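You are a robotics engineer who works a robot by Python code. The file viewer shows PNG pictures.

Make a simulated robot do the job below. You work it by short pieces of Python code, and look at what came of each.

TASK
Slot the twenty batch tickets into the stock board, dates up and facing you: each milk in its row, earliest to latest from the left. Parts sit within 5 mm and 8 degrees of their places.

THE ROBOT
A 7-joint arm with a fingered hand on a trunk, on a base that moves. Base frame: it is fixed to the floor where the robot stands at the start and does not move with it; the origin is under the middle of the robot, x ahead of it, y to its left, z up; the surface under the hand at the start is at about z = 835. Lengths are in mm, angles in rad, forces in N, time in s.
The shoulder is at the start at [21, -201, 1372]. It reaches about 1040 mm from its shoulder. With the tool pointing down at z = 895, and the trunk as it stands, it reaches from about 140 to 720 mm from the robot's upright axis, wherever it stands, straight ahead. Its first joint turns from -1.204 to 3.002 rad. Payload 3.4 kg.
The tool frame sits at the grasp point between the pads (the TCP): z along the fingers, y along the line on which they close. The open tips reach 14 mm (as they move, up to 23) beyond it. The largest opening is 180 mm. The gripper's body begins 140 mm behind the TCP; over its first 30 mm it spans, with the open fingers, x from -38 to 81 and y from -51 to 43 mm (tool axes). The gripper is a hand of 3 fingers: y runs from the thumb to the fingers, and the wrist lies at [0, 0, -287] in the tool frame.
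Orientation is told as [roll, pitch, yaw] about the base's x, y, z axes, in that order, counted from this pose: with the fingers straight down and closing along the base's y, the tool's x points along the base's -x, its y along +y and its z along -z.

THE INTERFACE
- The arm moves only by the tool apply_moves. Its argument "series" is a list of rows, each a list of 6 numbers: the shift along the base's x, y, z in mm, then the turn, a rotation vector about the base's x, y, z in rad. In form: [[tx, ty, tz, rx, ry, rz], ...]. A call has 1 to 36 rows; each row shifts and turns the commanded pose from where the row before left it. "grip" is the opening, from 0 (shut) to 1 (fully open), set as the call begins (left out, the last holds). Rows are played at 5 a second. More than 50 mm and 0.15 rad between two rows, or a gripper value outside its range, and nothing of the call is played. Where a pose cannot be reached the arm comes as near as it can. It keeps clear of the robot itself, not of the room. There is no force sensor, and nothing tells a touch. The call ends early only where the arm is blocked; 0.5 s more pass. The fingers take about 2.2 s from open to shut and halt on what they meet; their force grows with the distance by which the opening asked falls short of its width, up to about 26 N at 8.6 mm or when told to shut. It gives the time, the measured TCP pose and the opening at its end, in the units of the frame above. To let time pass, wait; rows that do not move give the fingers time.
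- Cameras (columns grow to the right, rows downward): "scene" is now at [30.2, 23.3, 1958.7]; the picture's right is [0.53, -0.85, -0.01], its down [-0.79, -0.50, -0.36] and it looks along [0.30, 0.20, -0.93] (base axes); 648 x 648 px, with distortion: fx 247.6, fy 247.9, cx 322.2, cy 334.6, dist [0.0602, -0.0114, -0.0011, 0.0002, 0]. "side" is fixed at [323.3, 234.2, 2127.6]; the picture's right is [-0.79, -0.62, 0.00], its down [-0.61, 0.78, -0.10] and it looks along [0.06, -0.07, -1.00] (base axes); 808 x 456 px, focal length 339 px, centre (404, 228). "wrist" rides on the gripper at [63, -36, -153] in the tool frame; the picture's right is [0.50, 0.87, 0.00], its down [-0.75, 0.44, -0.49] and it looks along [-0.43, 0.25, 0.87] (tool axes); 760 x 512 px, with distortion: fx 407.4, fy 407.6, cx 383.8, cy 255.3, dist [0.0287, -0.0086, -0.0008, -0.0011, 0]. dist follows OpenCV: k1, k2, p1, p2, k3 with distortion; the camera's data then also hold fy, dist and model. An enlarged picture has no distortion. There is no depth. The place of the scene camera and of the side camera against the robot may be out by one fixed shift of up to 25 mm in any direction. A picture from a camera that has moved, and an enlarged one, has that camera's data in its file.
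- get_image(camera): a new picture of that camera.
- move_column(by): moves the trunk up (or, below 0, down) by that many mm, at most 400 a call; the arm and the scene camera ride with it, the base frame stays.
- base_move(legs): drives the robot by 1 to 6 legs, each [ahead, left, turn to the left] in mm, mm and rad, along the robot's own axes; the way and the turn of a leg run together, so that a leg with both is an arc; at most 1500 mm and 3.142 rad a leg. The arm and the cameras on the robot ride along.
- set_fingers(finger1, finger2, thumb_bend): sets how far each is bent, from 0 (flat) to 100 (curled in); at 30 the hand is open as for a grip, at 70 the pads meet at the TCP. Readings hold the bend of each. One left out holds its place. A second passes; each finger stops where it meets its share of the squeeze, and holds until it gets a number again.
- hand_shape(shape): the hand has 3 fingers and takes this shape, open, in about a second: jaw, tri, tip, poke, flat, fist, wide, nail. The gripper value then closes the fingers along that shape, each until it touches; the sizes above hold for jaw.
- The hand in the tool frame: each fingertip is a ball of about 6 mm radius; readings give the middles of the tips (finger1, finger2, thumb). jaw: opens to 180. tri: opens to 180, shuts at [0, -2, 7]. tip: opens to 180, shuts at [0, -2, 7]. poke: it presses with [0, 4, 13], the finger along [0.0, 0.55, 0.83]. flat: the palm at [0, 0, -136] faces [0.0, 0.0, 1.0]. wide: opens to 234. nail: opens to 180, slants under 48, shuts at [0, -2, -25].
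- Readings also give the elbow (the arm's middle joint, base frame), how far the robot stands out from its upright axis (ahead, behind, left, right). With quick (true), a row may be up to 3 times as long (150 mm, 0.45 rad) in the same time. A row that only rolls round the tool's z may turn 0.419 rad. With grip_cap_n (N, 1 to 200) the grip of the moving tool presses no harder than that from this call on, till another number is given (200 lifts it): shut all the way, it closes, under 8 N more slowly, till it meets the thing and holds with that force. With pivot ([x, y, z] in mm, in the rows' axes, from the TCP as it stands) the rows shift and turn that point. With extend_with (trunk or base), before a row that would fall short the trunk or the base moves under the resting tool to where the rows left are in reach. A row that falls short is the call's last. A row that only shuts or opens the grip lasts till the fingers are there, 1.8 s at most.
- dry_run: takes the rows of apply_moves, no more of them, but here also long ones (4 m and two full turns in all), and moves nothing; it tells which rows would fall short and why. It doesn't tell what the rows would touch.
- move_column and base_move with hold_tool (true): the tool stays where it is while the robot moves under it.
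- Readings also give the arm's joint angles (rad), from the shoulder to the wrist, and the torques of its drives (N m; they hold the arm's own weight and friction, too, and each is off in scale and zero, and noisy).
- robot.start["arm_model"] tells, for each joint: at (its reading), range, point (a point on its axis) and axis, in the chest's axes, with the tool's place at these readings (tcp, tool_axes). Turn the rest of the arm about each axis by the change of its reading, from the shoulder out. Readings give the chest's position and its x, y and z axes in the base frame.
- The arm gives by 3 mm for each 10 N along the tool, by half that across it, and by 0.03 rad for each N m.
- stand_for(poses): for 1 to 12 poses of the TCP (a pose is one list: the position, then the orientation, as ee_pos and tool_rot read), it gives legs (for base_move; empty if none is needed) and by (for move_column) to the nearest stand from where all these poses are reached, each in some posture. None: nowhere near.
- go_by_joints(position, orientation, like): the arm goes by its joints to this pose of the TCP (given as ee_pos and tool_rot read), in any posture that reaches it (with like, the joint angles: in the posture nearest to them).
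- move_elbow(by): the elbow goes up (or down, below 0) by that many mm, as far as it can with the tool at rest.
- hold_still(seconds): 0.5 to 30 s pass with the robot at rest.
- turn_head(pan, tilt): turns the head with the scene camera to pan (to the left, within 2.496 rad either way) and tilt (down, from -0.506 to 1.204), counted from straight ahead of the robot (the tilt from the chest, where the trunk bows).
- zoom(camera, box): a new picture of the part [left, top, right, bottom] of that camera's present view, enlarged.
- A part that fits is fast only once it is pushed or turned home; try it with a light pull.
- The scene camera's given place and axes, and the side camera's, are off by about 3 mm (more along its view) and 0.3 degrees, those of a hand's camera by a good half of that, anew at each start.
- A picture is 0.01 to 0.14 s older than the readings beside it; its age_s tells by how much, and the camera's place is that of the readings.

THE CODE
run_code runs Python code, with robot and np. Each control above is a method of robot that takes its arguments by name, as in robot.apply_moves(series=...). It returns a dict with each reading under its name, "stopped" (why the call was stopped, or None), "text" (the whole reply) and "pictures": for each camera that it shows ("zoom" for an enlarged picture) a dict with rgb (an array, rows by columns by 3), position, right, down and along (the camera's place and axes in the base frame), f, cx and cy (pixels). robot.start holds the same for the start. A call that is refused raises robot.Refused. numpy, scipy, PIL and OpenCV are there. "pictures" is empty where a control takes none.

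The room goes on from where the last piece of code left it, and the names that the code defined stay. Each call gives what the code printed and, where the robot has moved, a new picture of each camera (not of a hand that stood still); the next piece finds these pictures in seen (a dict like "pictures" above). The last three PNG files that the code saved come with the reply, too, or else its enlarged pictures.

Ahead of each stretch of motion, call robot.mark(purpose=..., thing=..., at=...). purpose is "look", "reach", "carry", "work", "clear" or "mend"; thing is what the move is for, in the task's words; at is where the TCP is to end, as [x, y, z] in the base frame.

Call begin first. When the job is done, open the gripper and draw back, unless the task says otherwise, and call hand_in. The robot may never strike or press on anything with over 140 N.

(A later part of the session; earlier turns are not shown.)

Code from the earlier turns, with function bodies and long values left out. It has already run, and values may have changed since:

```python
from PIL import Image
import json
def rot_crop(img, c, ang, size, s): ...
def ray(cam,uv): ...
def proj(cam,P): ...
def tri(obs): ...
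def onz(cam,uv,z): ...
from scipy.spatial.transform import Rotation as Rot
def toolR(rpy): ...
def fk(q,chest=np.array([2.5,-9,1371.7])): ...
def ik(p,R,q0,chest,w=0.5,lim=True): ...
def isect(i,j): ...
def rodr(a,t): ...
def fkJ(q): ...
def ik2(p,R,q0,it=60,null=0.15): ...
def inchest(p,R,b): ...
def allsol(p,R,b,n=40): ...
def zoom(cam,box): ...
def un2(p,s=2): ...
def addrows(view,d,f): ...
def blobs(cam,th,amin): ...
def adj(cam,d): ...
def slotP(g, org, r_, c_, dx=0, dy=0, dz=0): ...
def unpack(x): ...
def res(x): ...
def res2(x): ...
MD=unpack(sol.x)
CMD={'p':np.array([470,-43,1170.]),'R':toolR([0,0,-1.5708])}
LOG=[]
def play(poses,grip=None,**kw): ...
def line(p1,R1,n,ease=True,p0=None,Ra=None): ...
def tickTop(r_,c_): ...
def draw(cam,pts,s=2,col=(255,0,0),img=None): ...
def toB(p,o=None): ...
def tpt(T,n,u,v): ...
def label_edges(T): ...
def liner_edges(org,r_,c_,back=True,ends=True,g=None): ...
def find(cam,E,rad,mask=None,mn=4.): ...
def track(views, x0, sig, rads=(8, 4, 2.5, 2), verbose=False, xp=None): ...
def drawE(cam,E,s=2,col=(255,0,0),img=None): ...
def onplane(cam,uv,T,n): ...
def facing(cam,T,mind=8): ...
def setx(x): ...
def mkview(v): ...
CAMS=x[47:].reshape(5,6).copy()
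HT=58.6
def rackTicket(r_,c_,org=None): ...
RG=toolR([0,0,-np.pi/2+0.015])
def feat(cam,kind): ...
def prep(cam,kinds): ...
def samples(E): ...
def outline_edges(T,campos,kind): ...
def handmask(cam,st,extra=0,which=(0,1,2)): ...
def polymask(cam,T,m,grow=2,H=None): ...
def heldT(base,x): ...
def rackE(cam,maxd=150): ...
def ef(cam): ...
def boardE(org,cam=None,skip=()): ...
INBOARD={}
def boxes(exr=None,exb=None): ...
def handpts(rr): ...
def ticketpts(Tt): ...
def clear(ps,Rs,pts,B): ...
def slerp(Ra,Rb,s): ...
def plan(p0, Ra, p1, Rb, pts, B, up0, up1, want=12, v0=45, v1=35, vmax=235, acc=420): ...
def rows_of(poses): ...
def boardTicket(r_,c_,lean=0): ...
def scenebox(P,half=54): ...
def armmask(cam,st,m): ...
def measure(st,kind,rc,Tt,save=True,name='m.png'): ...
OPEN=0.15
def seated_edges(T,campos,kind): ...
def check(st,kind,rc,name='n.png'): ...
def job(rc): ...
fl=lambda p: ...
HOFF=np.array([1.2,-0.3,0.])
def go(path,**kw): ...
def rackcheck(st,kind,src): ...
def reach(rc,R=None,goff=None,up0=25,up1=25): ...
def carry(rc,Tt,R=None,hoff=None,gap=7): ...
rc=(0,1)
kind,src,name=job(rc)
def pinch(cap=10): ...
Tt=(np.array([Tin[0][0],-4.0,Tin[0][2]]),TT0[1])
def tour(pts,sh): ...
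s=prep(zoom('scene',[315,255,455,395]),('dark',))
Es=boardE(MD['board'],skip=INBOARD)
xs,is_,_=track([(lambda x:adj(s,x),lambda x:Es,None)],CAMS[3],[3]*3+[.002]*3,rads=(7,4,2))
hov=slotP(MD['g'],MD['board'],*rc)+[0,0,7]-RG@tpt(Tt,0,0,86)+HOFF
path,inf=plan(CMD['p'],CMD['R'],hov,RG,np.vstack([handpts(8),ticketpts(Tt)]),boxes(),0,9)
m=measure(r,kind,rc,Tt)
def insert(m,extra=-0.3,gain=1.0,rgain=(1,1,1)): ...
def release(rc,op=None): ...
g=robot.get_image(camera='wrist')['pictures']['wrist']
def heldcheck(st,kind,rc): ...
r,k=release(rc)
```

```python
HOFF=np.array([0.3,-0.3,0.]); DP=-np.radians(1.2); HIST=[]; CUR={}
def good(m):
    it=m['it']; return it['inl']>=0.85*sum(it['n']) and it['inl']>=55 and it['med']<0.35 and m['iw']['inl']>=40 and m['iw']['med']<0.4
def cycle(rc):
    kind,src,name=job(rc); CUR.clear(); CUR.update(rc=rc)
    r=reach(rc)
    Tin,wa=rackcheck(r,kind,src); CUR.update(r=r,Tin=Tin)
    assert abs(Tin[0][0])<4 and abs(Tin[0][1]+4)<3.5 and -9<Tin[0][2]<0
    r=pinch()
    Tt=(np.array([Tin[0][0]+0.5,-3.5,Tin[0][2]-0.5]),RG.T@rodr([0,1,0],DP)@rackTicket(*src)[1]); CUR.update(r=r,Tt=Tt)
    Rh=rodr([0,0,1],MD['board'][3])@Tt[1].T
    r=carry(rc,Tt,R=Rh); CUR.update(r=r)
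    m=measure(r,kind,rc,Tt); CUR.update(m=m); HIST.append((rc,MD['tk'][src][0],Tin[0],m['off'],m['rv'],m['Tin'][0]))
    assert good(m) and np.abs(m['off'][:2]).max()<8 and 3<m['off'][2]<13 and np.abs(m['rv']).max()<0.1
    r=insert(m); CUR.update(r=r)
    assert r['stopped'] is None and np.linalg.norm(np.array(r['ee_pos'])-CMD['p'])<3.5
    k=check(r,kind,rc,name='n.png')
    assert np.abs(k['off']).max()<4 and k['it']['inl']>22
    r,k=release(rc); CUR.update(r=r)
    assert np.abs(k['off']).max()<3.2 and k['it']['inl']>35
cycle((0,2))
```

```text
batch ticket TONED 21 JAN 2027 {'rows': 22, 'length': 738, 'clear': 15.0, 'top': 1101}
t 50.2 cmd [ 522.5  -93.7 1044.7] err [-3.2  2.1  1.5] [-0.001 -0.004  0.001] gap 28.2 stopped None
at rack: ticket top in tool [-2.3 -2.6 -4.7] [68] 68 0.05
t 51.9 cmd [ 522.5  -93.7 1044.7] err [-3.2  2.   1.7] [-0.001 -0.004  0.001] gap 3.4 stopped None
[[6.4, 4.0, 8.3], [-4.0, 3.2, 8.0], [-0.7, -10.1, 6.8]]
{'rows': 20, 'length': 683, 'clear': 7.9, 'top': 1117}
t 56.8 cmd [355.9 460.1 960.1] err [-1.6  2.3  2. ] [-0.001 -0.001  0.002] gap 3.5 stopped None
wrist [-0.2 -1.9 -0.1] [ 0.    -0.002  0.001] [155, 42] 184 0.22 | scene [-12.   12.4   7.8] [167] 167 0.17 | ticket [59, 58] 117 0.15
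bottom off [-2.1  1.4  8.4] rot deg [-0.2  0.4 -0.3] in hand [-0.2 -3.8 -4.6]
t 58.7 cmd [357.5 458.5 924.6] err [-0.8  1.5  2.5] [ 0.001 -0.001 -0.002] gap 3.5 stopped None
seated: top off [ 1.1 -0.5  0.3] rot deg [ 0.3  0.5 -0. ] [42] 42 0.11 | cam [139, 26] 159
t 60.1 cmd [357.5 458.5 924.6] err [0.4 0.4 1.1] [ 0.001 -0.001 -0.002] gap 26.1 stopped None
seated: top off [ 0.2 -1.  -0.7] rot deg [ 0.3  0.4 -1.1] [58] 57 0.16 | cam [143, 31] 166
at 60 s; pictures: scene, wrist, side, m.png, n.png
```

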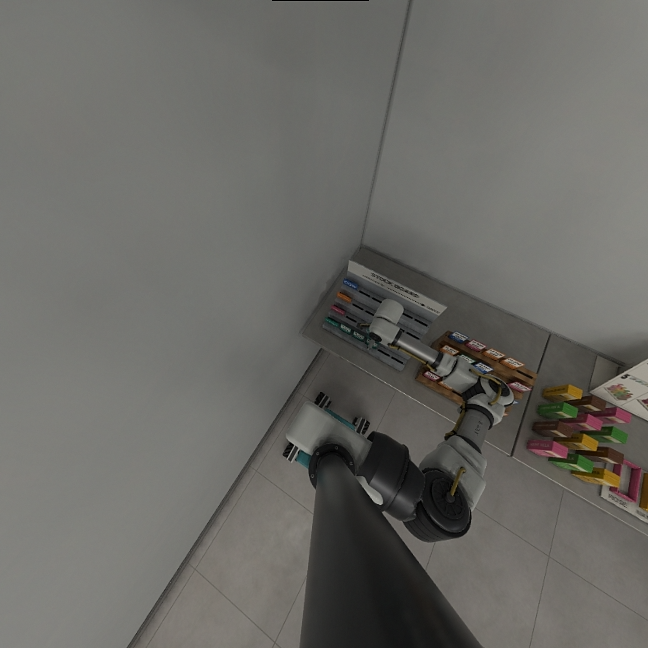

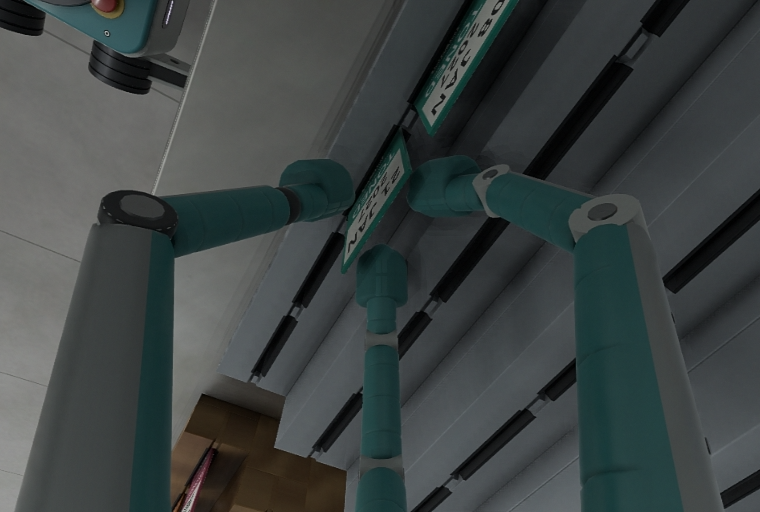

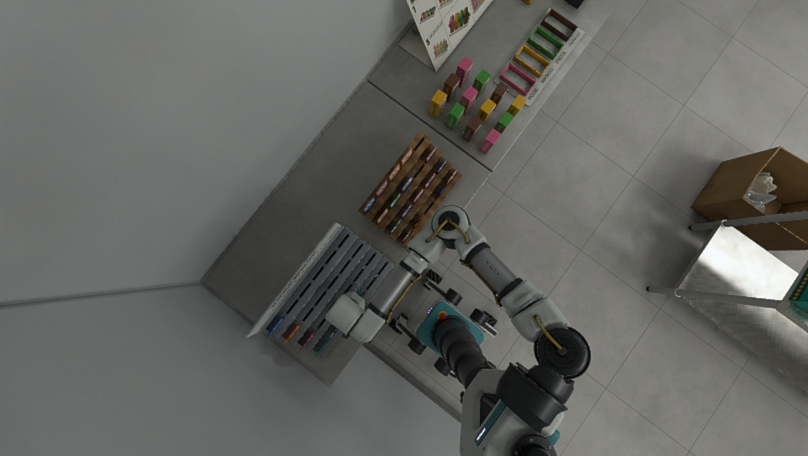

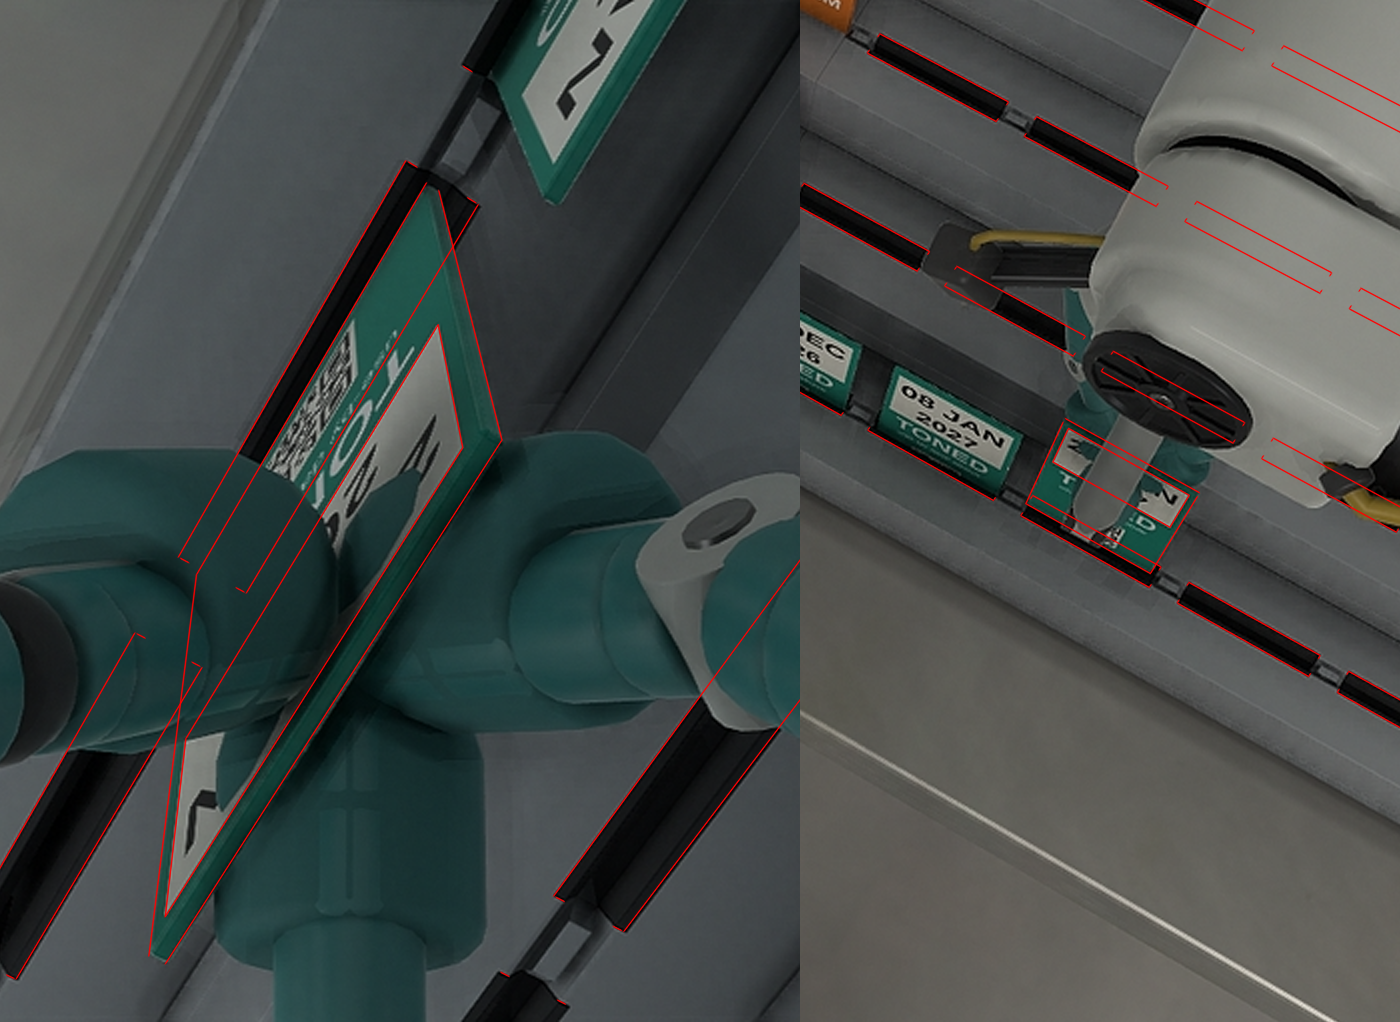

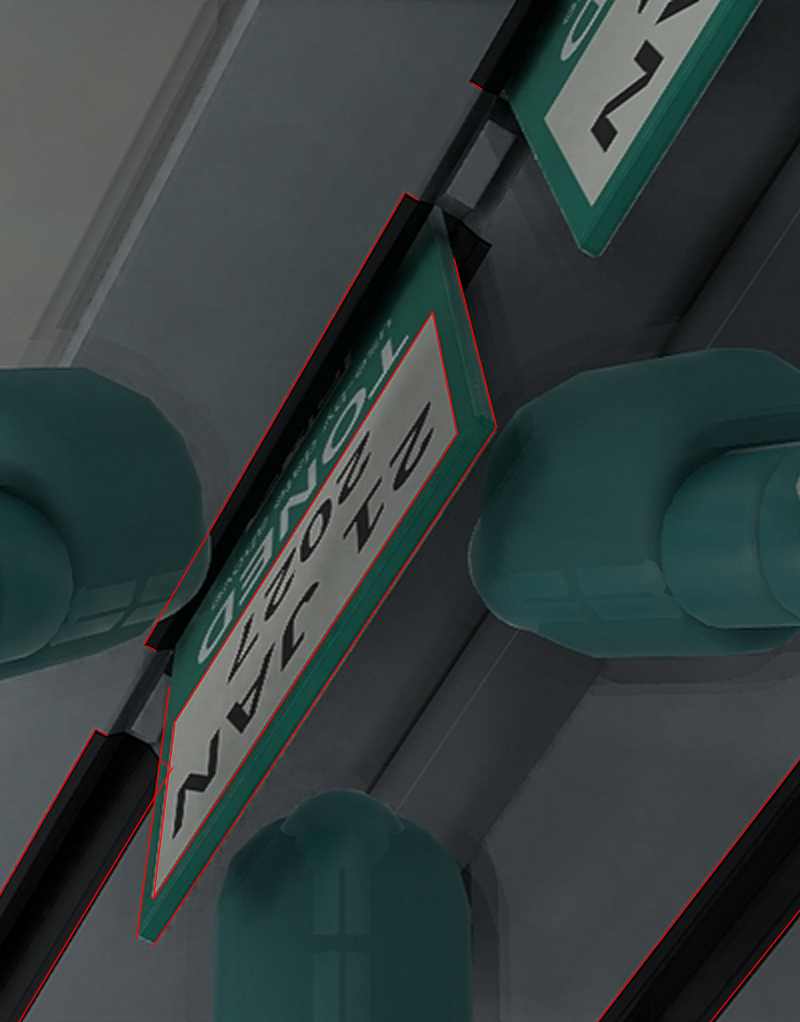

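```python
import re
def aim(st):
    t=robot.dry_run(series=[[0,0,0,0,0,0]])['text']; F=np.array(json.loads(t[t.index('[['):t.index(']]')+2]))
    return (F-np.array(st['fingertips'])@CMD['R'].T).mean(0)
print(aim(CUR['r']),CMD['p'],CUR['r']['ee_pos'])
for p,R,s_ in LOG: print(p.round(1),(np.array(s_['ee_pos'])-p).round(1),s_['chest position'],s_['robot x, y, heading'])
```

```text
[357.155 459.53  924.498] [357.455 458.492 924.575] [357.9, 458.9, 925.7]
[ 471.7  -28.7 1072. ] [-0.3 -0.8 -0. ] [-7.5, 393.7, 1373.8] [-12.0, 404.7, 0.011]
[ 468.1  -25.8 1006.7] [-0.5 -1.1  0.5] [-7.5, 393.8, 1373.8] [-12.1, 404.7, 0.011]
[ 468.1  -25.8 1006.7] [-0.6 -1.1  0.5] [-7.6, 393.8, 1373.8] [-12.1, 404.7, 0.011]
[ 469.   -25.8 1072.7] [ 1.9 -2.4  0.8] [-7.3, 393.6, 1373.8] [-12.1, 404.7, 0.011]
[353.9 596.3 961.8] [-1.7 -0.3  0.2] [-6.4, 401.2, 1371.8] [-12.1, 404.7, 0.011]
[356.4 596.5 926.7] [0.5 0.2 1. ] [-6.5, 401.2, 1371.8] [-12.1, 404.7, 0.011]
[356.4 596.5 926.7] [ 0.4  0.  -0.8] [-6.5, 401.1, 1371.8] [-12.0, 404.7, 0.011]
[359.9  40.  926.2] [-1.1 -0.6  1.4] [-8.7, 395.7, 1374.4] [-12.1, 404.7, 0.011]
[359.9  40.  926.2] [-1.3 -0.6  1.3] [-8.7, 395.7, 1374.4] [-12.0, 404.7, 0.011]
[ 366.5   40.  1032.2] [-1.5 -0.2  0.2] [-8.7, 395.7, 1374.4] [-12.1, 404.7, 0.011]
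[356.3 526.  964. ] [-0.6  0.6  0. ] [-94.9, 399.5, 1373.1] [-99.2, 399.3, 0.01]
[354.4 525.3 926.9] [ 1.6 -1.1  0.4] [-94.9, 399.4, 1373.1] [-99.3, 399.4, 0.01]
[354.4 525.3 926.9] [-0.2 -0.9  0.4] [-94.9, 399.4, 1373.1] [-99.3, 399.4, 0.01]
[ 522.5  -93.7 1044.7] [-3.2  2.1  1.5] [-95.4, 394.4, 1375.8] [-99.2, 399.4, 0.01]
[ 522.5  -93.7 1044.7] [-3.2  2.   1.7] [-95.4, 394.4, 1375.8] [-99.3, 399.4, 0.01]
[355.9 460.1 960.1] [-1.6  2.3  2. ] [-95.6, 397.7, 1373.7] [-99.3, 399.4, 0.01]
[357.5 458.5 924.6] [-0.8  1.5  2.5] [-95.6, 397.6, 1373.7] [-99.3, 399.4, 0.01]
[357.5 458.5 924.6] [0.4 0.4 1.1] [-95.7, 397.6, 1373.7] [-99.3, 399.4, 0.01]
at 60 s; pictures: scene, wrist, side
```

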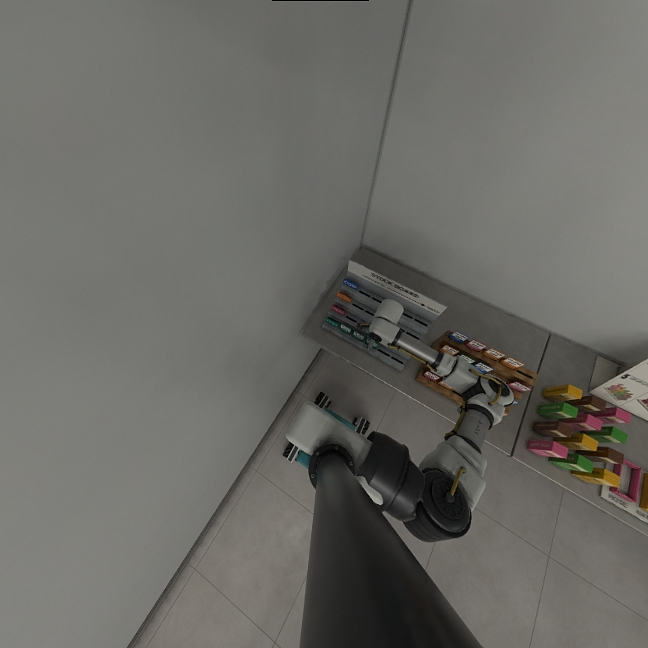

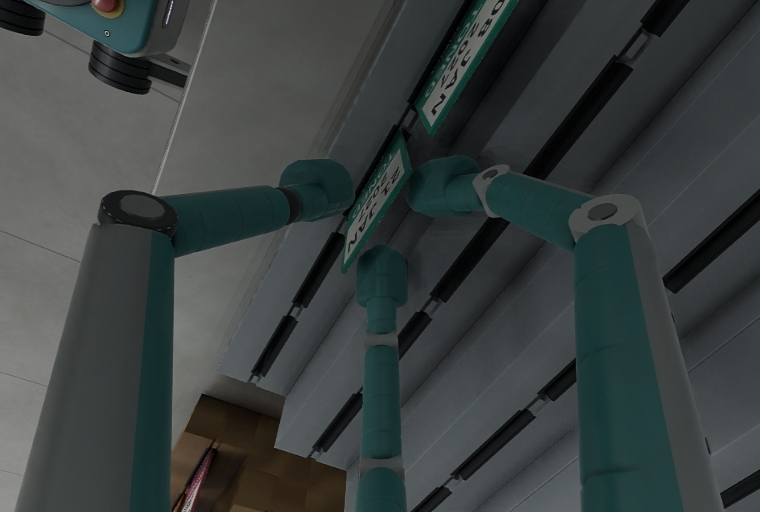

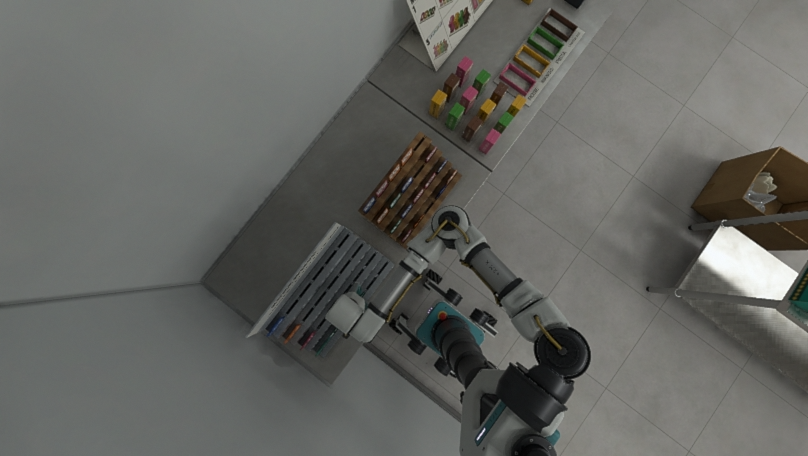

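```python
CMD['p']=CMD['p']+[-0.2,0.8,0]
cycle((0,3)); cycle((0,4))
```

```text
batch ticket TONED 02 MAR 2027 {'rows': 14, 'length': 377, 'clear': 13.5, 'top': 1022}
t 63.4 cmd [410.4 176.7 964.7] err [-1.2 -0.3 -0.2] [-0.003 -0.005  0.005] gap 25.9 stopped None
at rack: ticket top in tool [ 1.1 -3.2 -6. ] [186] 186 0.18
t 64.8 cmd [410.4 176.7 964.7] err [-1.3 -0.2 -0.3] [-0.001 -0.006  0.004] gap 0.0 stopped None
[[4.9, 4.1, 6.7], [-3.6, 3.8, 7.3], [0.3, -5.9, 7.2]]
{'rows': 12, 'length': 303, 'clear': 14.9, 'top': 1032}
t 67.8 cmd [356.6 388.8 958.6] err [ 1.3  1.7 -0.3] [-0.    -0.001  0.005] gap 0.0 stopped None
wrist [-0.8 -1.1 -0.2] [ 0.    -0.004  0.001] [108, 39] 136 0.24 | scene [-11.9  12.5   7.7] [223] 223 0.14 | ticket [60, 66] 126 0.16
bottom off [-1.6 -1.4  6.5] rot deg [0.  1.4 0.5] in hand [-0.2 -4.4 -6.4]
t 70.3 cmd [356.2 390.2 925.1] err [ 0.8 -0.6  0.8] [-0.003 -0.002  0.003] gap 0.0 stopped None
seated: top off [ 0.5 -1.   1.3] rot deg [0.4 0.1 0.1] [43] 43 0.11 | cam [101, 27] 121
t 71.7 cmd [356.2 390.2 925.1] err [ 0.7 -0.7  1. ] [-0.003 -0.002  0.003] gap 27.9 stopped None
seated: top off [ 0.2 -0.9 -0.1] rot deg [ 0.4  0.4 -0.9] [58] 58 0.15 | cam [102, 30] 124
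batch ticket TONED 13 MAY 2027 {'rows': 15, 'length': 398, 'clear': 12.6, 'top': 1058}
t 75.2 cmd [ 463.3  109.5 1004.7] err [ 0.6 -0.2  0.3] [-0.003 -0.004  0.006] gap 27.9 stopped None
at rack: ticket top in tool [-1.2 -5.  -4.6] [224] 223 0.2
t 76.9 cmd [ 463.3  109.5 1004.7] err [ 0.6 -0.2  0.2] [-0.003 -0.006  0.006] gap 1.2 stopped None
[[4.6, 3.6, 7.6], [-4.5, 3.2, 6.7], [0.0, -7.8, 7.3]]
{'rows': 13, 'length': 343, 'clear': 8.0, 'top': 1071}
t 80.0 cmd [357.7 323.1 960. ] err [ 1.5 -2.1  0.7] [-0.001 -0.005  0.004] gap 1.7 stopped None
wrist [-0.2 -0.9 -0.4] [ 0.001 -0.002  0.   ] [75, 29] 98 0.2 | scene [-11.6  12.1   7.5] [266] 266 0.16 | ticket [64, 55] 119 0.2
bottom off [-3.6  0.4  9.4] rot deg [ 1.3  3.4 -0. ] in hand [ 0.8 -3.9 -7. ]
t 82.3 cmd [356.5 324.6 923.9] err [ 0.3 -1.2 -0.3] [0.001 0.    0.003] gap 1.7 stopped None
seated: top off [-1.7  1.4 -0.3] rot deg [ 0.  -0.9  0.1] [43] 43 0.12 | cam [62, 16] 76
t 83.5 cmd [356.5 324.6 923.9] err [ 0.2 -1.2 -0.4] [ 0.002 -0.001  0.004] gap 27.4 stopped None
seated: top off [-2.5  1.2  0. ] rot deg [ 0.4 -1.5  0.1] [60] 60 0.17 | cam [57, 17] 69
at 84 s; pictures: scene, wrist, side, m.png, n.png
```

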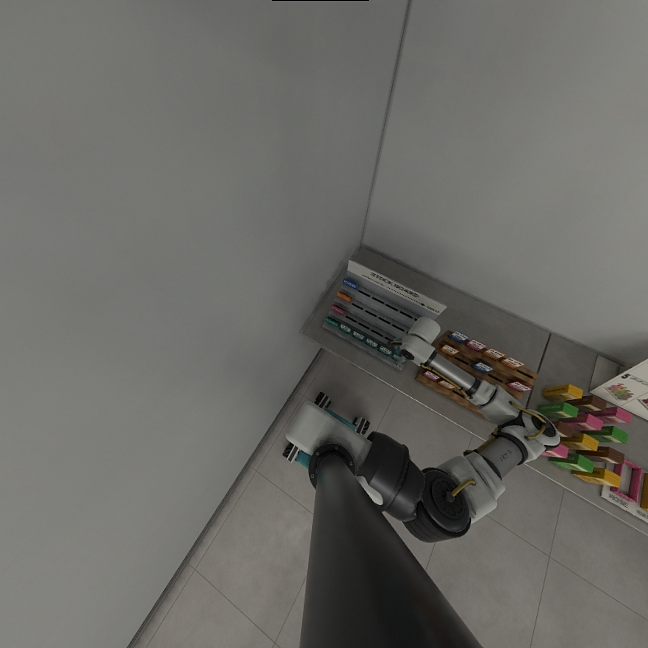

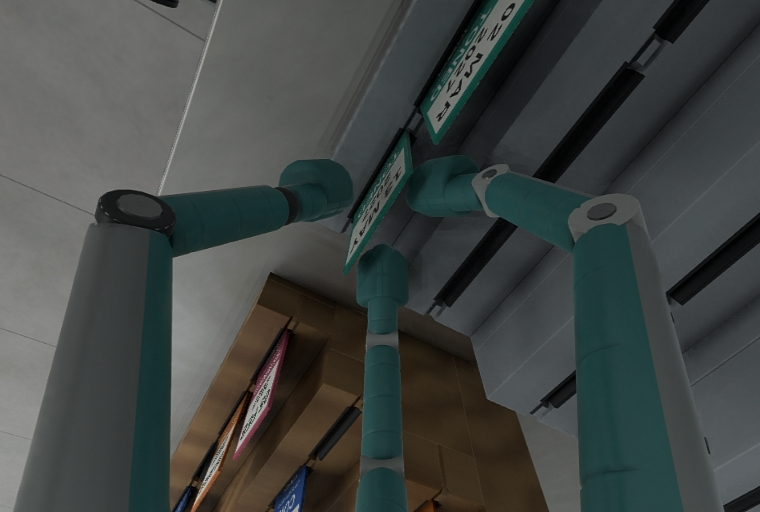

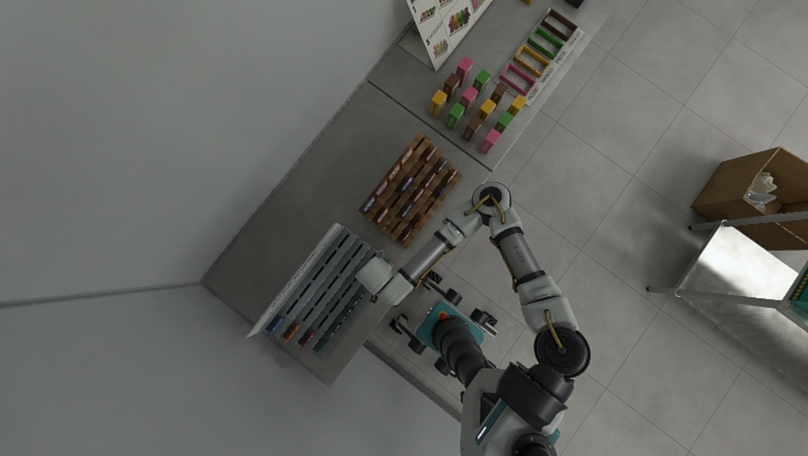

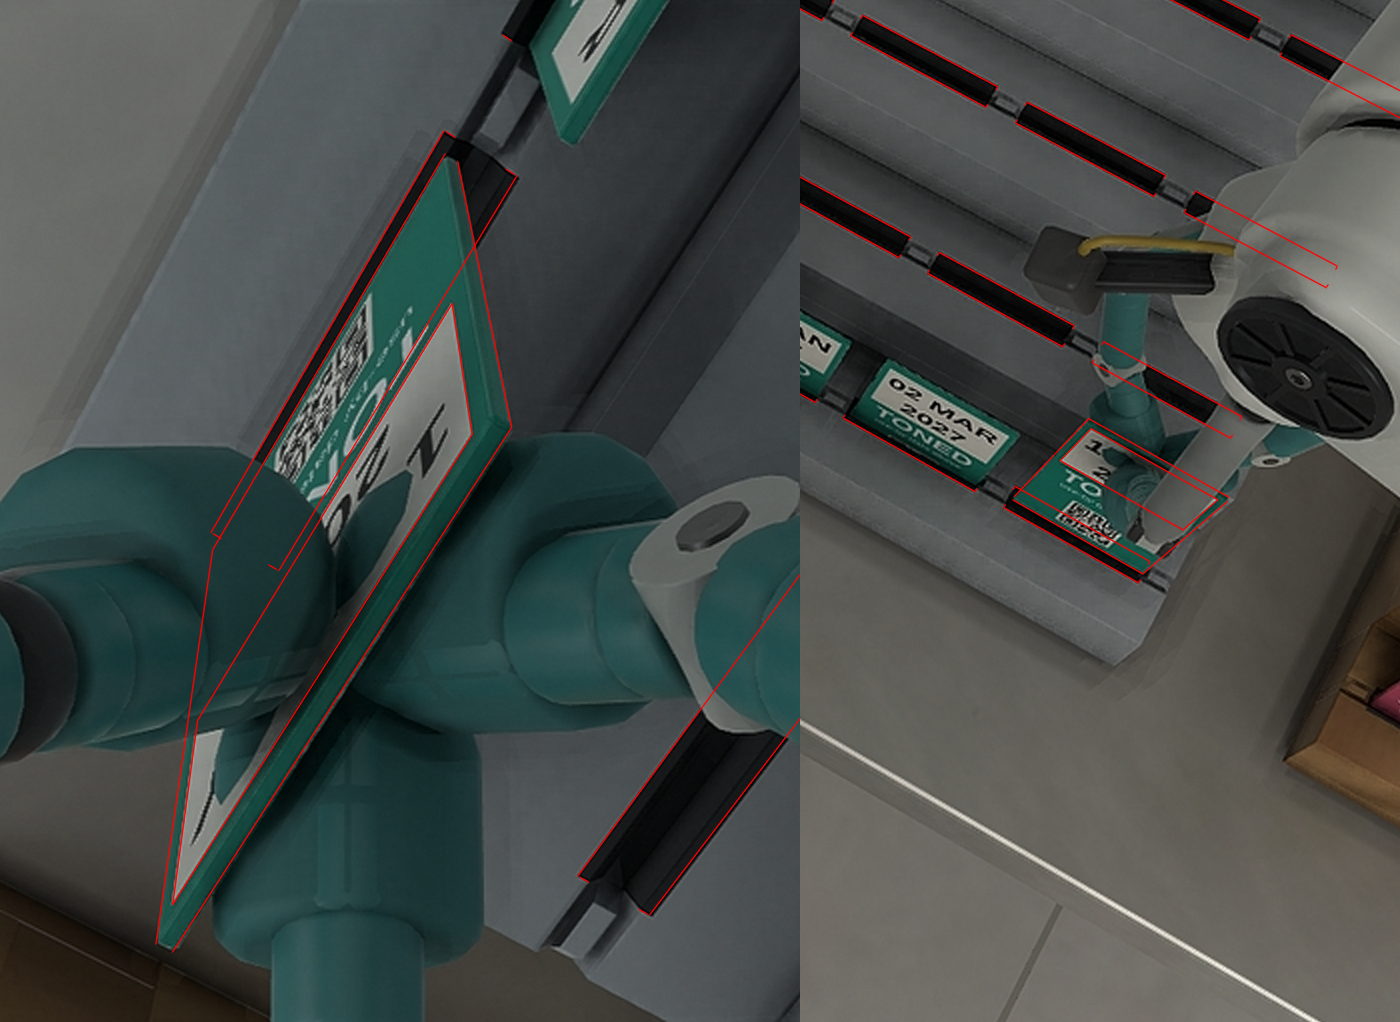

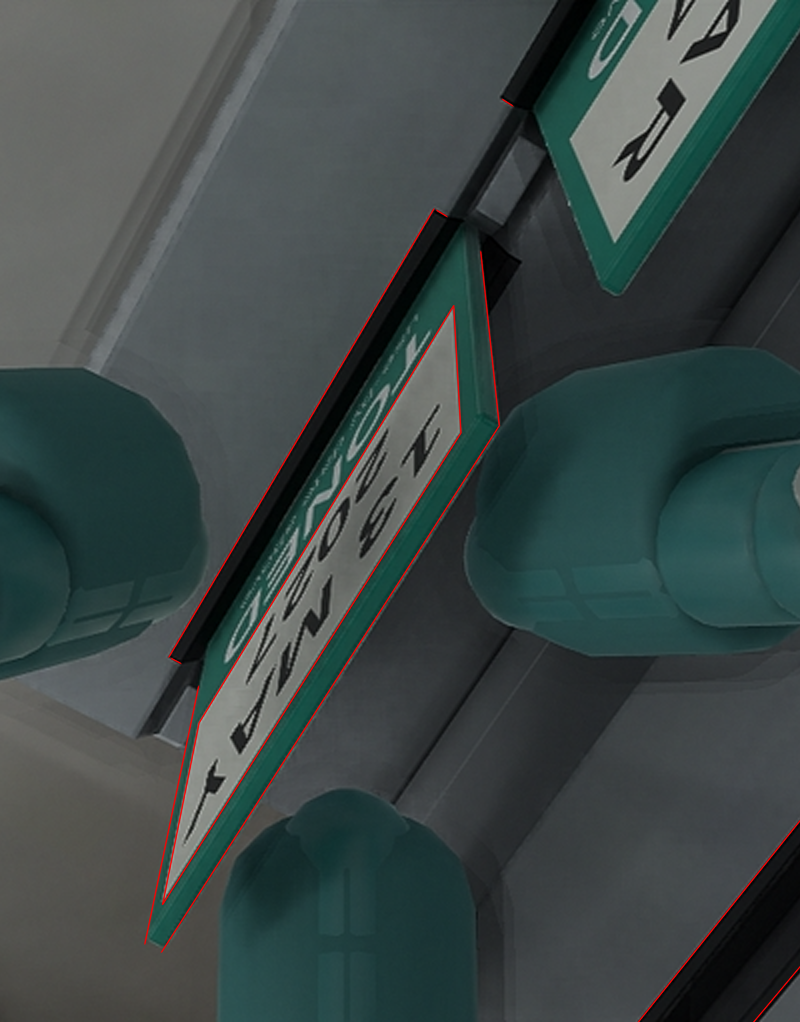

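```python
def cycle(rc):
    kind,src,name=job(rc); CUR.clear(); CUR.update(rc=rc)
    r=reach(rc)
    Tin,wa=rackcheck(r,kind,src); CUR.update(r=r,Tin=Tin)
    assert abs(Tin[0][0])<4 and abs(Tin[0][1]+4)<3.5 and -9<Tin[0][2]<0
    r=pinch()
    ln=np.clip((MD['tk'][src][0]-3.7-Tin[0][1])/68,-.035,.035)
    Tt=(np.array([Tin[0][0]*.5+0.4,-3.8,Tin[0][2]-0.7]),RG.T@rodr([0,0,1],0.015)@rodr([0,1,0],ln)); CUR.update(r=r,Tt=Tt)
    Rh=rodr([0,0,1],MD['board'][3])@Tt[1].T
    r=carry(rc,Tt,R=Rh); CUR.update(r=r)
    finish(rc,r,Tt)
def finish(rc,r,Tt):
    kind,src,name=job(rc)
    m=measure(r,kind,rc,Tt); CUR.update(m=m); HIST.append((rc,MD['tk'][src][0],CUR['Tin'][0],m['off'],m['rv'],m['Tin'][0]))
    assert good(m) and np.abs(m['off'][:2]).max()<8 and 3<m['off'][2]<13 and np.abs(m['rv']).max()<0.1
    seat(rc,m)
def seat(rc,m,**kw):
    kind,src,name=job(rc)
    r=insert(m,**kw); CUR.update(r=r)
    assert r['stopped'] is None and np.linalg.norm(np.array(r['ee_pos'])-CMD['p'])<4
    k=check(r,kind,rc,name='n.png')
    assert np.abs(k['off']).max()<4 and k['it']['inl']>22
    r,k=release(rc); CUR.update(r=r)
    assert np.abs(k['off']).max()<3.2 and k['it']['inl']>35
for c_ in range(3): cycle((1,c_))
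```

```text
batch ticket SKIMMED 30 DEC 2026 {'rows': 14, 'length': 383, 'clear': 14.0, 'top': 1094}
t 86.8 cmd [ 519.5  110.3 1044.7] err [-0.2 -0.2 -1.4] [ 0.    -0.003  0.004] gap 27.3 stopped None
at rack: ticket top in tool [ 0.2 -4.5 -7. ] [184] 179 0.11
t 88.7 cmd [ 519.5  110.3 1044.7] err [-0.2 -0.2 -1.4] [ 0.    -0.003  0.004] gap 1.0 stopped None
[[3.8, 3.1, 7.0], [-4.3, 2.6, 6.3], [-0.4, -5.9, 7.7]]
{'rows': 19, 'length': 598, 'clear': 9.7, 'top': 1115}
t 93.0 cmd [406.5 594.6 997.7] err [ 1.4 -0.4  1.6] [ 0.001 -0.006 -0.001] gap 0.8 stopped None
wrist [-0.8 -0.   1.3] [ 0.    -0.001  0.   ] [151, 29] 174 0.18 | scene [-11.9  12.    7.7] [158] 157 0.11 | ticket [64, 54] 118 0.15
bottom off [ 2.9 -1.4  8.6] rot deg [ 1.1 -0.9 -0.2] in hand [-1.8 -3.4 -6.3]
t 95.3 cmd [404.8 597.6 961.9] err [-0.2 -0.1  2.8] [-0.002 -0.003  0.006] gap 0.8 stopped None
seated: top off [-1.2 -0.3  1. ] rot deg [ 0.2 -0.3  0.1] [48] 48 0.09 | cam [130, 19] 143
t 96.7 cmd [404.8 597.6 961.9] err [ 0.2 -0.5  2.5] [-0.002 -0.003  0.006] gap 26.8 stopped None
seated: top off [ 2.6 -0.9 -0.7] rot deg [0.3 2.1 0.1] [60] 60 0.18 | cam [152, 25] 169
batch ticket SKIMMED 17 JAN 2027 {'rows': 21, 'length': 711, 'clear': 11.2, 'top': 1039}
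t 101.4 cmd [417.7 -27.2 964.7] err [-0.5  2.4  0.1] [-0.002 -0.006  0.004] gap 26.8 stopped None
at rack: ticket top in tool [-2.8 -4.1 -5.2] [163] 154 0.19
t 103.5 cmd [417.7 -27.2 964.7] err [ 1.   1.4 -1.3] [-0.002 -0.006  0.004] gap 1.2 stopped None
[[3.6, 2.6, 7.0], [-4.5, 2.6, 7.3], [0.0, -6.8, 6.7]]
{'rows': 22, 'length': 735, 'clear': 9.9, 'top': 1130}
t 108.8 cmd [407.4 528.2 999.5] err [ 1.2 -2.2  0.2] [-0.002 -0.004  0.001] gap 1.2 stopped None
wrist [-0.8 -1.8 -0.4] [-0.    -0.003  0.   ] [183, 44] 215 0.19 | scene [-11.9  12.1   7.9] [154] 154 0.07 | ticket [63, 73] 136 0.12
bottom off [-0.1 -2.3  9.1] rot deg [ 0.2  0.7 -0.3] in hand [ 0.7 -3.8 -8.1]
t 110.8 cmd [406.5 530.8 963.3] err [1.4 1.2 0.4] [ 0.    -0.002 -0.003] gap 1.2 stopped None
seated: top off [ 0.3  0.9 -0. ] rot deg [ 0.2  0.3 -0.2] [46] 45 0.12 | cam [164, 28] 185
t 112.1 cmd [406.5 530.8 963.3] err [1.5 1.  0.3] [ 0.    -0.002 -0.003] gap 26.1 stopped None
seated: top off [ 0.8  0.9 -0.6] rot deg [0.3 0.4 0.1] [60] 59 0.14 | cam [173, 29] 194
batch ticket SKIMMED 05 FEB 2027 {'rows': 16, 'length': 446, 'clear': 13.2, 'top': 1023}
t 115.8 cmd [362.7 176.  924.7] err [-0.2 -0.5  2.7] [ 0.001 -0.005  0.004] gap 26.1 stopped None
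at rack: ticket top in tool [ 1.7 -4.4 -3.5] [136] 128 0.17
t 117.3 cmd [362.7 176.  924.7] err [-0.2 -0.5  2.5] [ 0.001 -0.005  0.004] gap 0.4 stopped None
[[4.0, 3.0, 7.9], [-4.9, 3.9, 7.4], [0.3, -7.0, 6.4]]
{'rows': 13, 'length': 374, 'clear': 13.3, 'top': 1044}
t 120.4 cmd [ 408.4  457.9 1001.2] err [-0.3  0.5 -0. ] [ 0.    -0.002  0.005] gap 0.6 stopped None
wrist [-0.4 -1.5  0.7] [-0.001 -0.003  0.   ] [159, 48] 194 0.21 | scene [-12.   12.6   7.6] [182] 182 0.09 | ticket [63, 73] 136 0.13
bottom off [ 0.2 -2.   6.9] rot deg [0.2 0.5 0.4] in hand [ 0.4 -3.  -3.2]
t 122.3 cmd [407.5 460.2 967.3] err [1.4 0.7 0.8] [-0.003 -0.001  0.004] gap 0.6 stopped None
seated: top off [ 1.1 -0.3  1.5] rot deg [ 0.2  0.9 -0.9] [44] 40 0.1 | cam [146, 31] 169
t 123.6 cmd [407.5 460.2 967.3] err [1.5 0.5 0.7] [-0.003 -0.001  0.004] gap 27.1 stopped None
seated: top off [ 0.4 -0.2 -0.6] rot deg [0.4 0.3 0.5] [60] 59 0.13 | cam [150, 33] 174
at 124 s; pictures: scene, wrist, side, m.png, n.png
```

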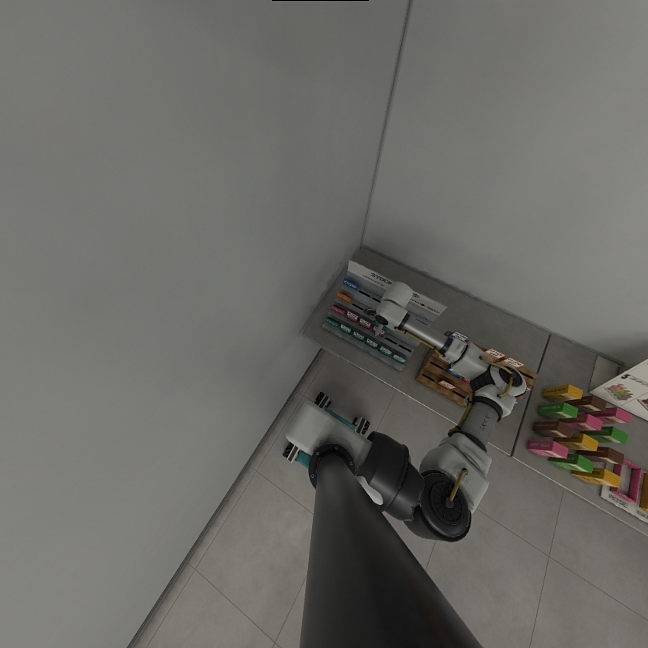

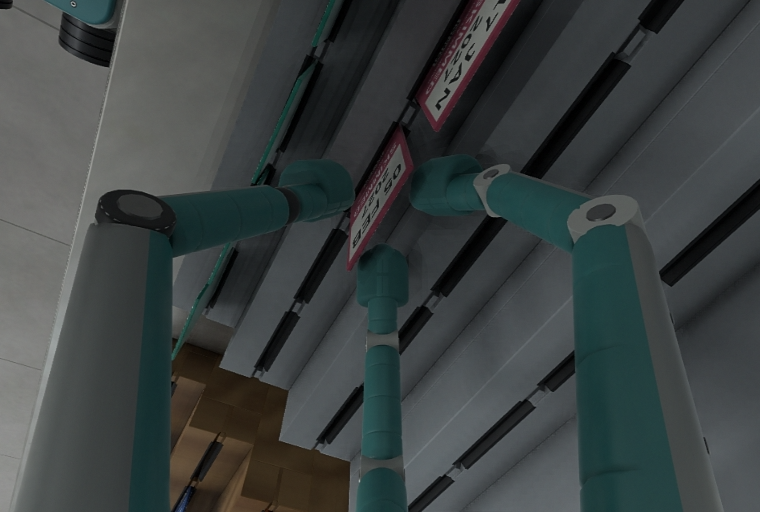

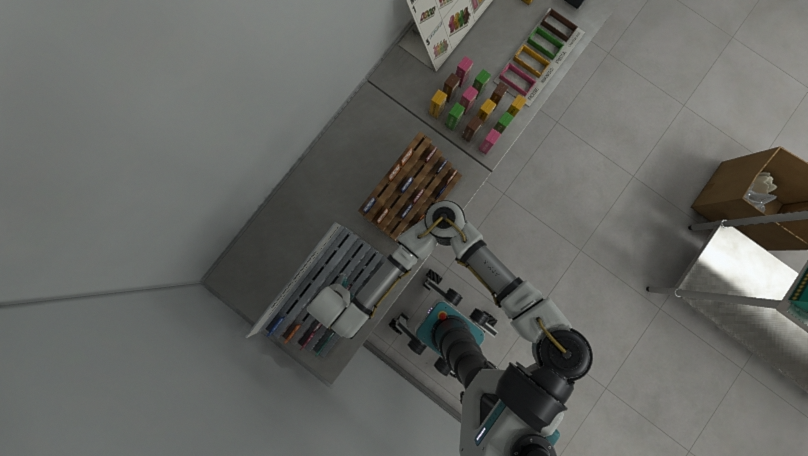

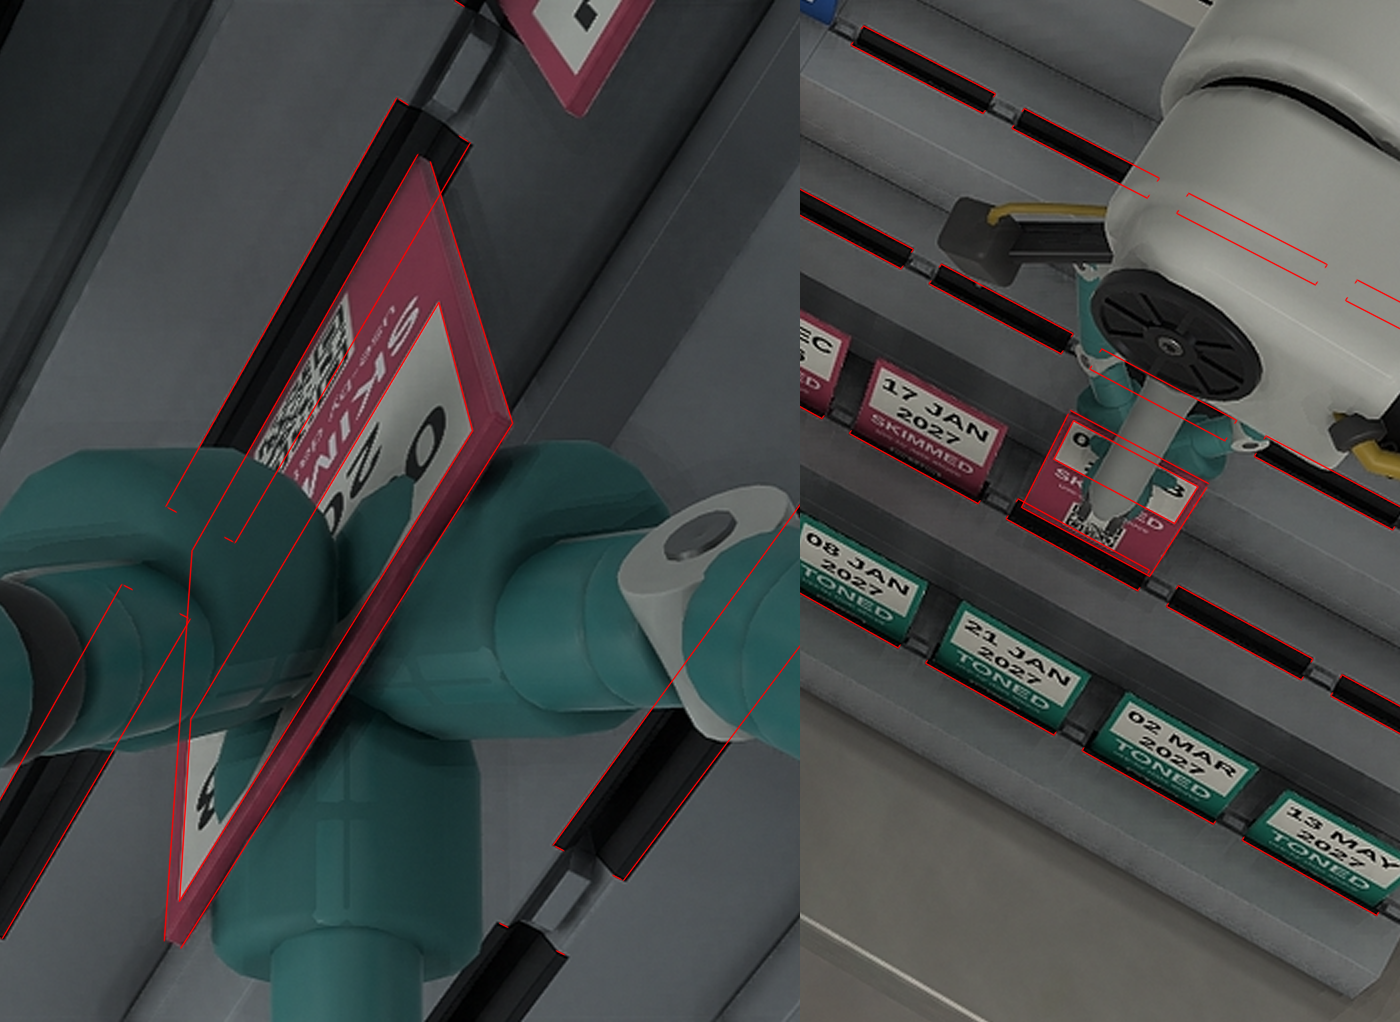

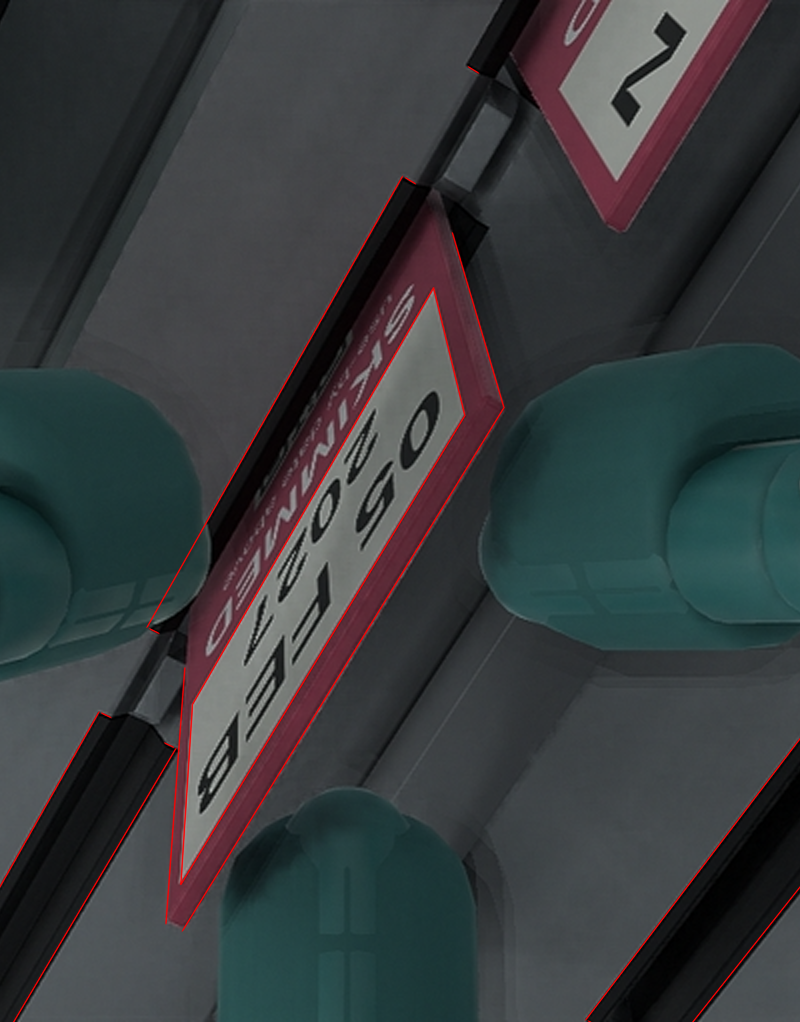

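```python
HOFF=np.array([0.,0.8,-0.5])
for rc in [(1,3),(1,4),(2,0)]: cycle(rc)
```

```text
batch ticket SKIMMED 26 FEB 2027 {'rows': 20, 'length': 645, 'clear': 13.5, 'top': 1070}
t 128.2 cmd [ 466.3  -94.5 1004.7] err [ 1.3 -1.5 -1.2] [-0.002 -0.006  0.004] gap 27.3 stopped None
at rack: ticket top in tool [ 0.9 -6.1 -5.4] [98] 91 0.26
t 130.4 cmd [ 466.3  -94.5 1004.7] err [ 1.7 -1.7 -2.3] [-0.002 -0.006  0.004] gap 1.1 stopped None
[[4.9, 3.6, 6.9], [-3.9, 3.9, 6.9], [0.0, -6.2, 7.1]]
{'rows': 18, 'length': 574, 'clear': 14.2, 'top': 1079}
t 134.6 cmd [409.  391.4 998.7] err [-0.2  1.2 -2.3] [-0.004 -0.003  0.002] gap 1.3 stopped None
wrist [-0.4 -1.9  1.2] [-0.001 -0.003  0.001] [105, 40] 134 0.23 | scene [-11.8  12.4   7.4] [217] 217 0.11 | ticket [64, 72] 136 0.15
bottom off [0.4 0.2 6.6] rot deg [-1.2  0.3  1.4] in hand [ 2.8 -2.8 -7.2]
t 137.1 cmd [408.1 389.5 965. ] err [ 2.1  0.6 -0.4] [-0.007 -0.001  0.002] gap 1.3 stopped None
seated: top off [ 1.7 -2.2  1.8] rot deg [1.3 1.2 0.1] [50] 49 0.09 | cam [98, 28] 118
t 138.5 cmd [408.1 389.5 965. ] err [ 2.1  0.5 -0.5] [-0.007 -0.001  0.002] gap 28.5 stopped None
seated: top off [ 0.1 -0.7 -0.4] rot deg [ 0.4  0.3 -0.6] [59] 58 0.16 | cam [103, 31] 124
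batch ticket SKIMMED 11 APR 2027 {'rows': 15, 'length': 434, 'clear': 13.8, 'top': 1034}
t 142.1 cmd [416.6  40.8 964.7] err [ 0.7 -1.4  2.2] [-0.003 -0.006  0.003] gap 28.5 stopped None
at rack: ticket top in tool [ 1.6 -5.5 -4. ] [189] 171 0.18
t 143.9 cmd [416.6  40.8 964.7] err [ 0.8 -1.4  2.2] [-0.003 -0.006  0.003] gap 2.9 stopped None
[[4.3, 2.3, 6.7], [-4.8, 1.1, 8.0], [-0.2, -9.4, 7.0]]
{'rows': 14, 'length': 382, 'clear': 7.3, 'top': 1056}
t 147.5 cmd [ 410.1  323.1 1000.2] err [-0.1  1.  -0.8] [ 0.001 -0.008  0.001] gap 2.6 stopped None
wrist [-0.1 -1.6 -0.1] [-0.     0.001  0.002] [66, 29] 88 0.2 | scene [-11.7  12.2   7.3] [243] 243 0.13 | ticket [68, 65] 133 0.2
bottom off [-0.1  0.4  6.3] rot deg [ 0.3  0.3 -0.6] in hand [ 0.9 -3.2 -5.3]
t 149.6 cmd [409.9 323.1 966.8] err [-0.3  0.1 -0.2] [-0.003 -0.007  0.002] gap 2.6 stopped None
seated: top off [-0.5 -0.9  0.2] rot deg [0.1 0.1 0.1] [45] 45 0.11 | cam [62, 19] 77
t 150.8 cmd [409.9 323.1 966.8] err [ 0.2 -0.1 -0.4] [-0.003 -0.007 -0.   ] gap 28.0 stopped None
seated: top off [ 0.4 -0.9 -0.7] rot deg [0.2 0.4 0.9] [60] 60 0.15 | cam [61, 19] 75
batch ticket FULL CREAM 24 DEC 2026 {'rows': 17, 'length': 509, 'clear': 13.5, 'top': 1027}
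t 154.6 cmd [366.7 -96.  924.7] err [0.3 0.9 1.3] [-0.001 -0.01   0.003] gap 25.9 stopped None
at rack: ticket top in tool [-0.8 -5.1 -4.4] [110] 99 0.21
t 156.2 cmd [366.7 -96.  924.7] err [0.4 1.1 1.3] [-0.001 -0.01   0.003] gap 2.8 stopped None
[[3.7, 2.1, 6.3], [-5.2, 2.2, 6.9], [-0.1, -7.7, 5.9]]
{'rows': 25, 'length': 876, 'clear': 9.4, 'top': 1097}
t 161.8 cmd [ 458.1  597.  1039.8] err [-0.2  0.2  0.4] [ 0.002 -0.005  0.003] gap 2.6 stopped None
wrist [-0.4 -1.4  0.6] [ 0.001 -0.001  0.001] [143, 41] 177 0.14 | scene [-12.   12.2   7.6] [224] 224 0.09 | ticket [64, 62] 126 0.13
bottom off [-2.1 -1.7  8.3] rot deg [-0.8  1.6  0.1] in hand [-0.3 -3.1 -5.9]
t 164.3 cmd [ 457.9  597.6 1004.6] err [ 1.3 -1.1 -0.5] [-0.006 -0.008  0.006] gap 2.6 stopped None
seated: top off [ 0.6 -1.4 -0.6] rot deg [0.6 0.2 0.1] [50] 49 0.11 | cam [118, 30] 140
t 166.2 cmd [ 457.9  597.6 1004.6] err [ 1.4 -0.9 -0.4] [-0.006 -0.008  0.006] gap 25.6 stopped None
seated: top off [ 0.8 -1.1 -0.9] rot deg [0.3 0.3 0.2] [60] 59 0.12 | cam [128, 34] 153
at 166 s; pictures: scene, wrist, side, m.png, n.png
```

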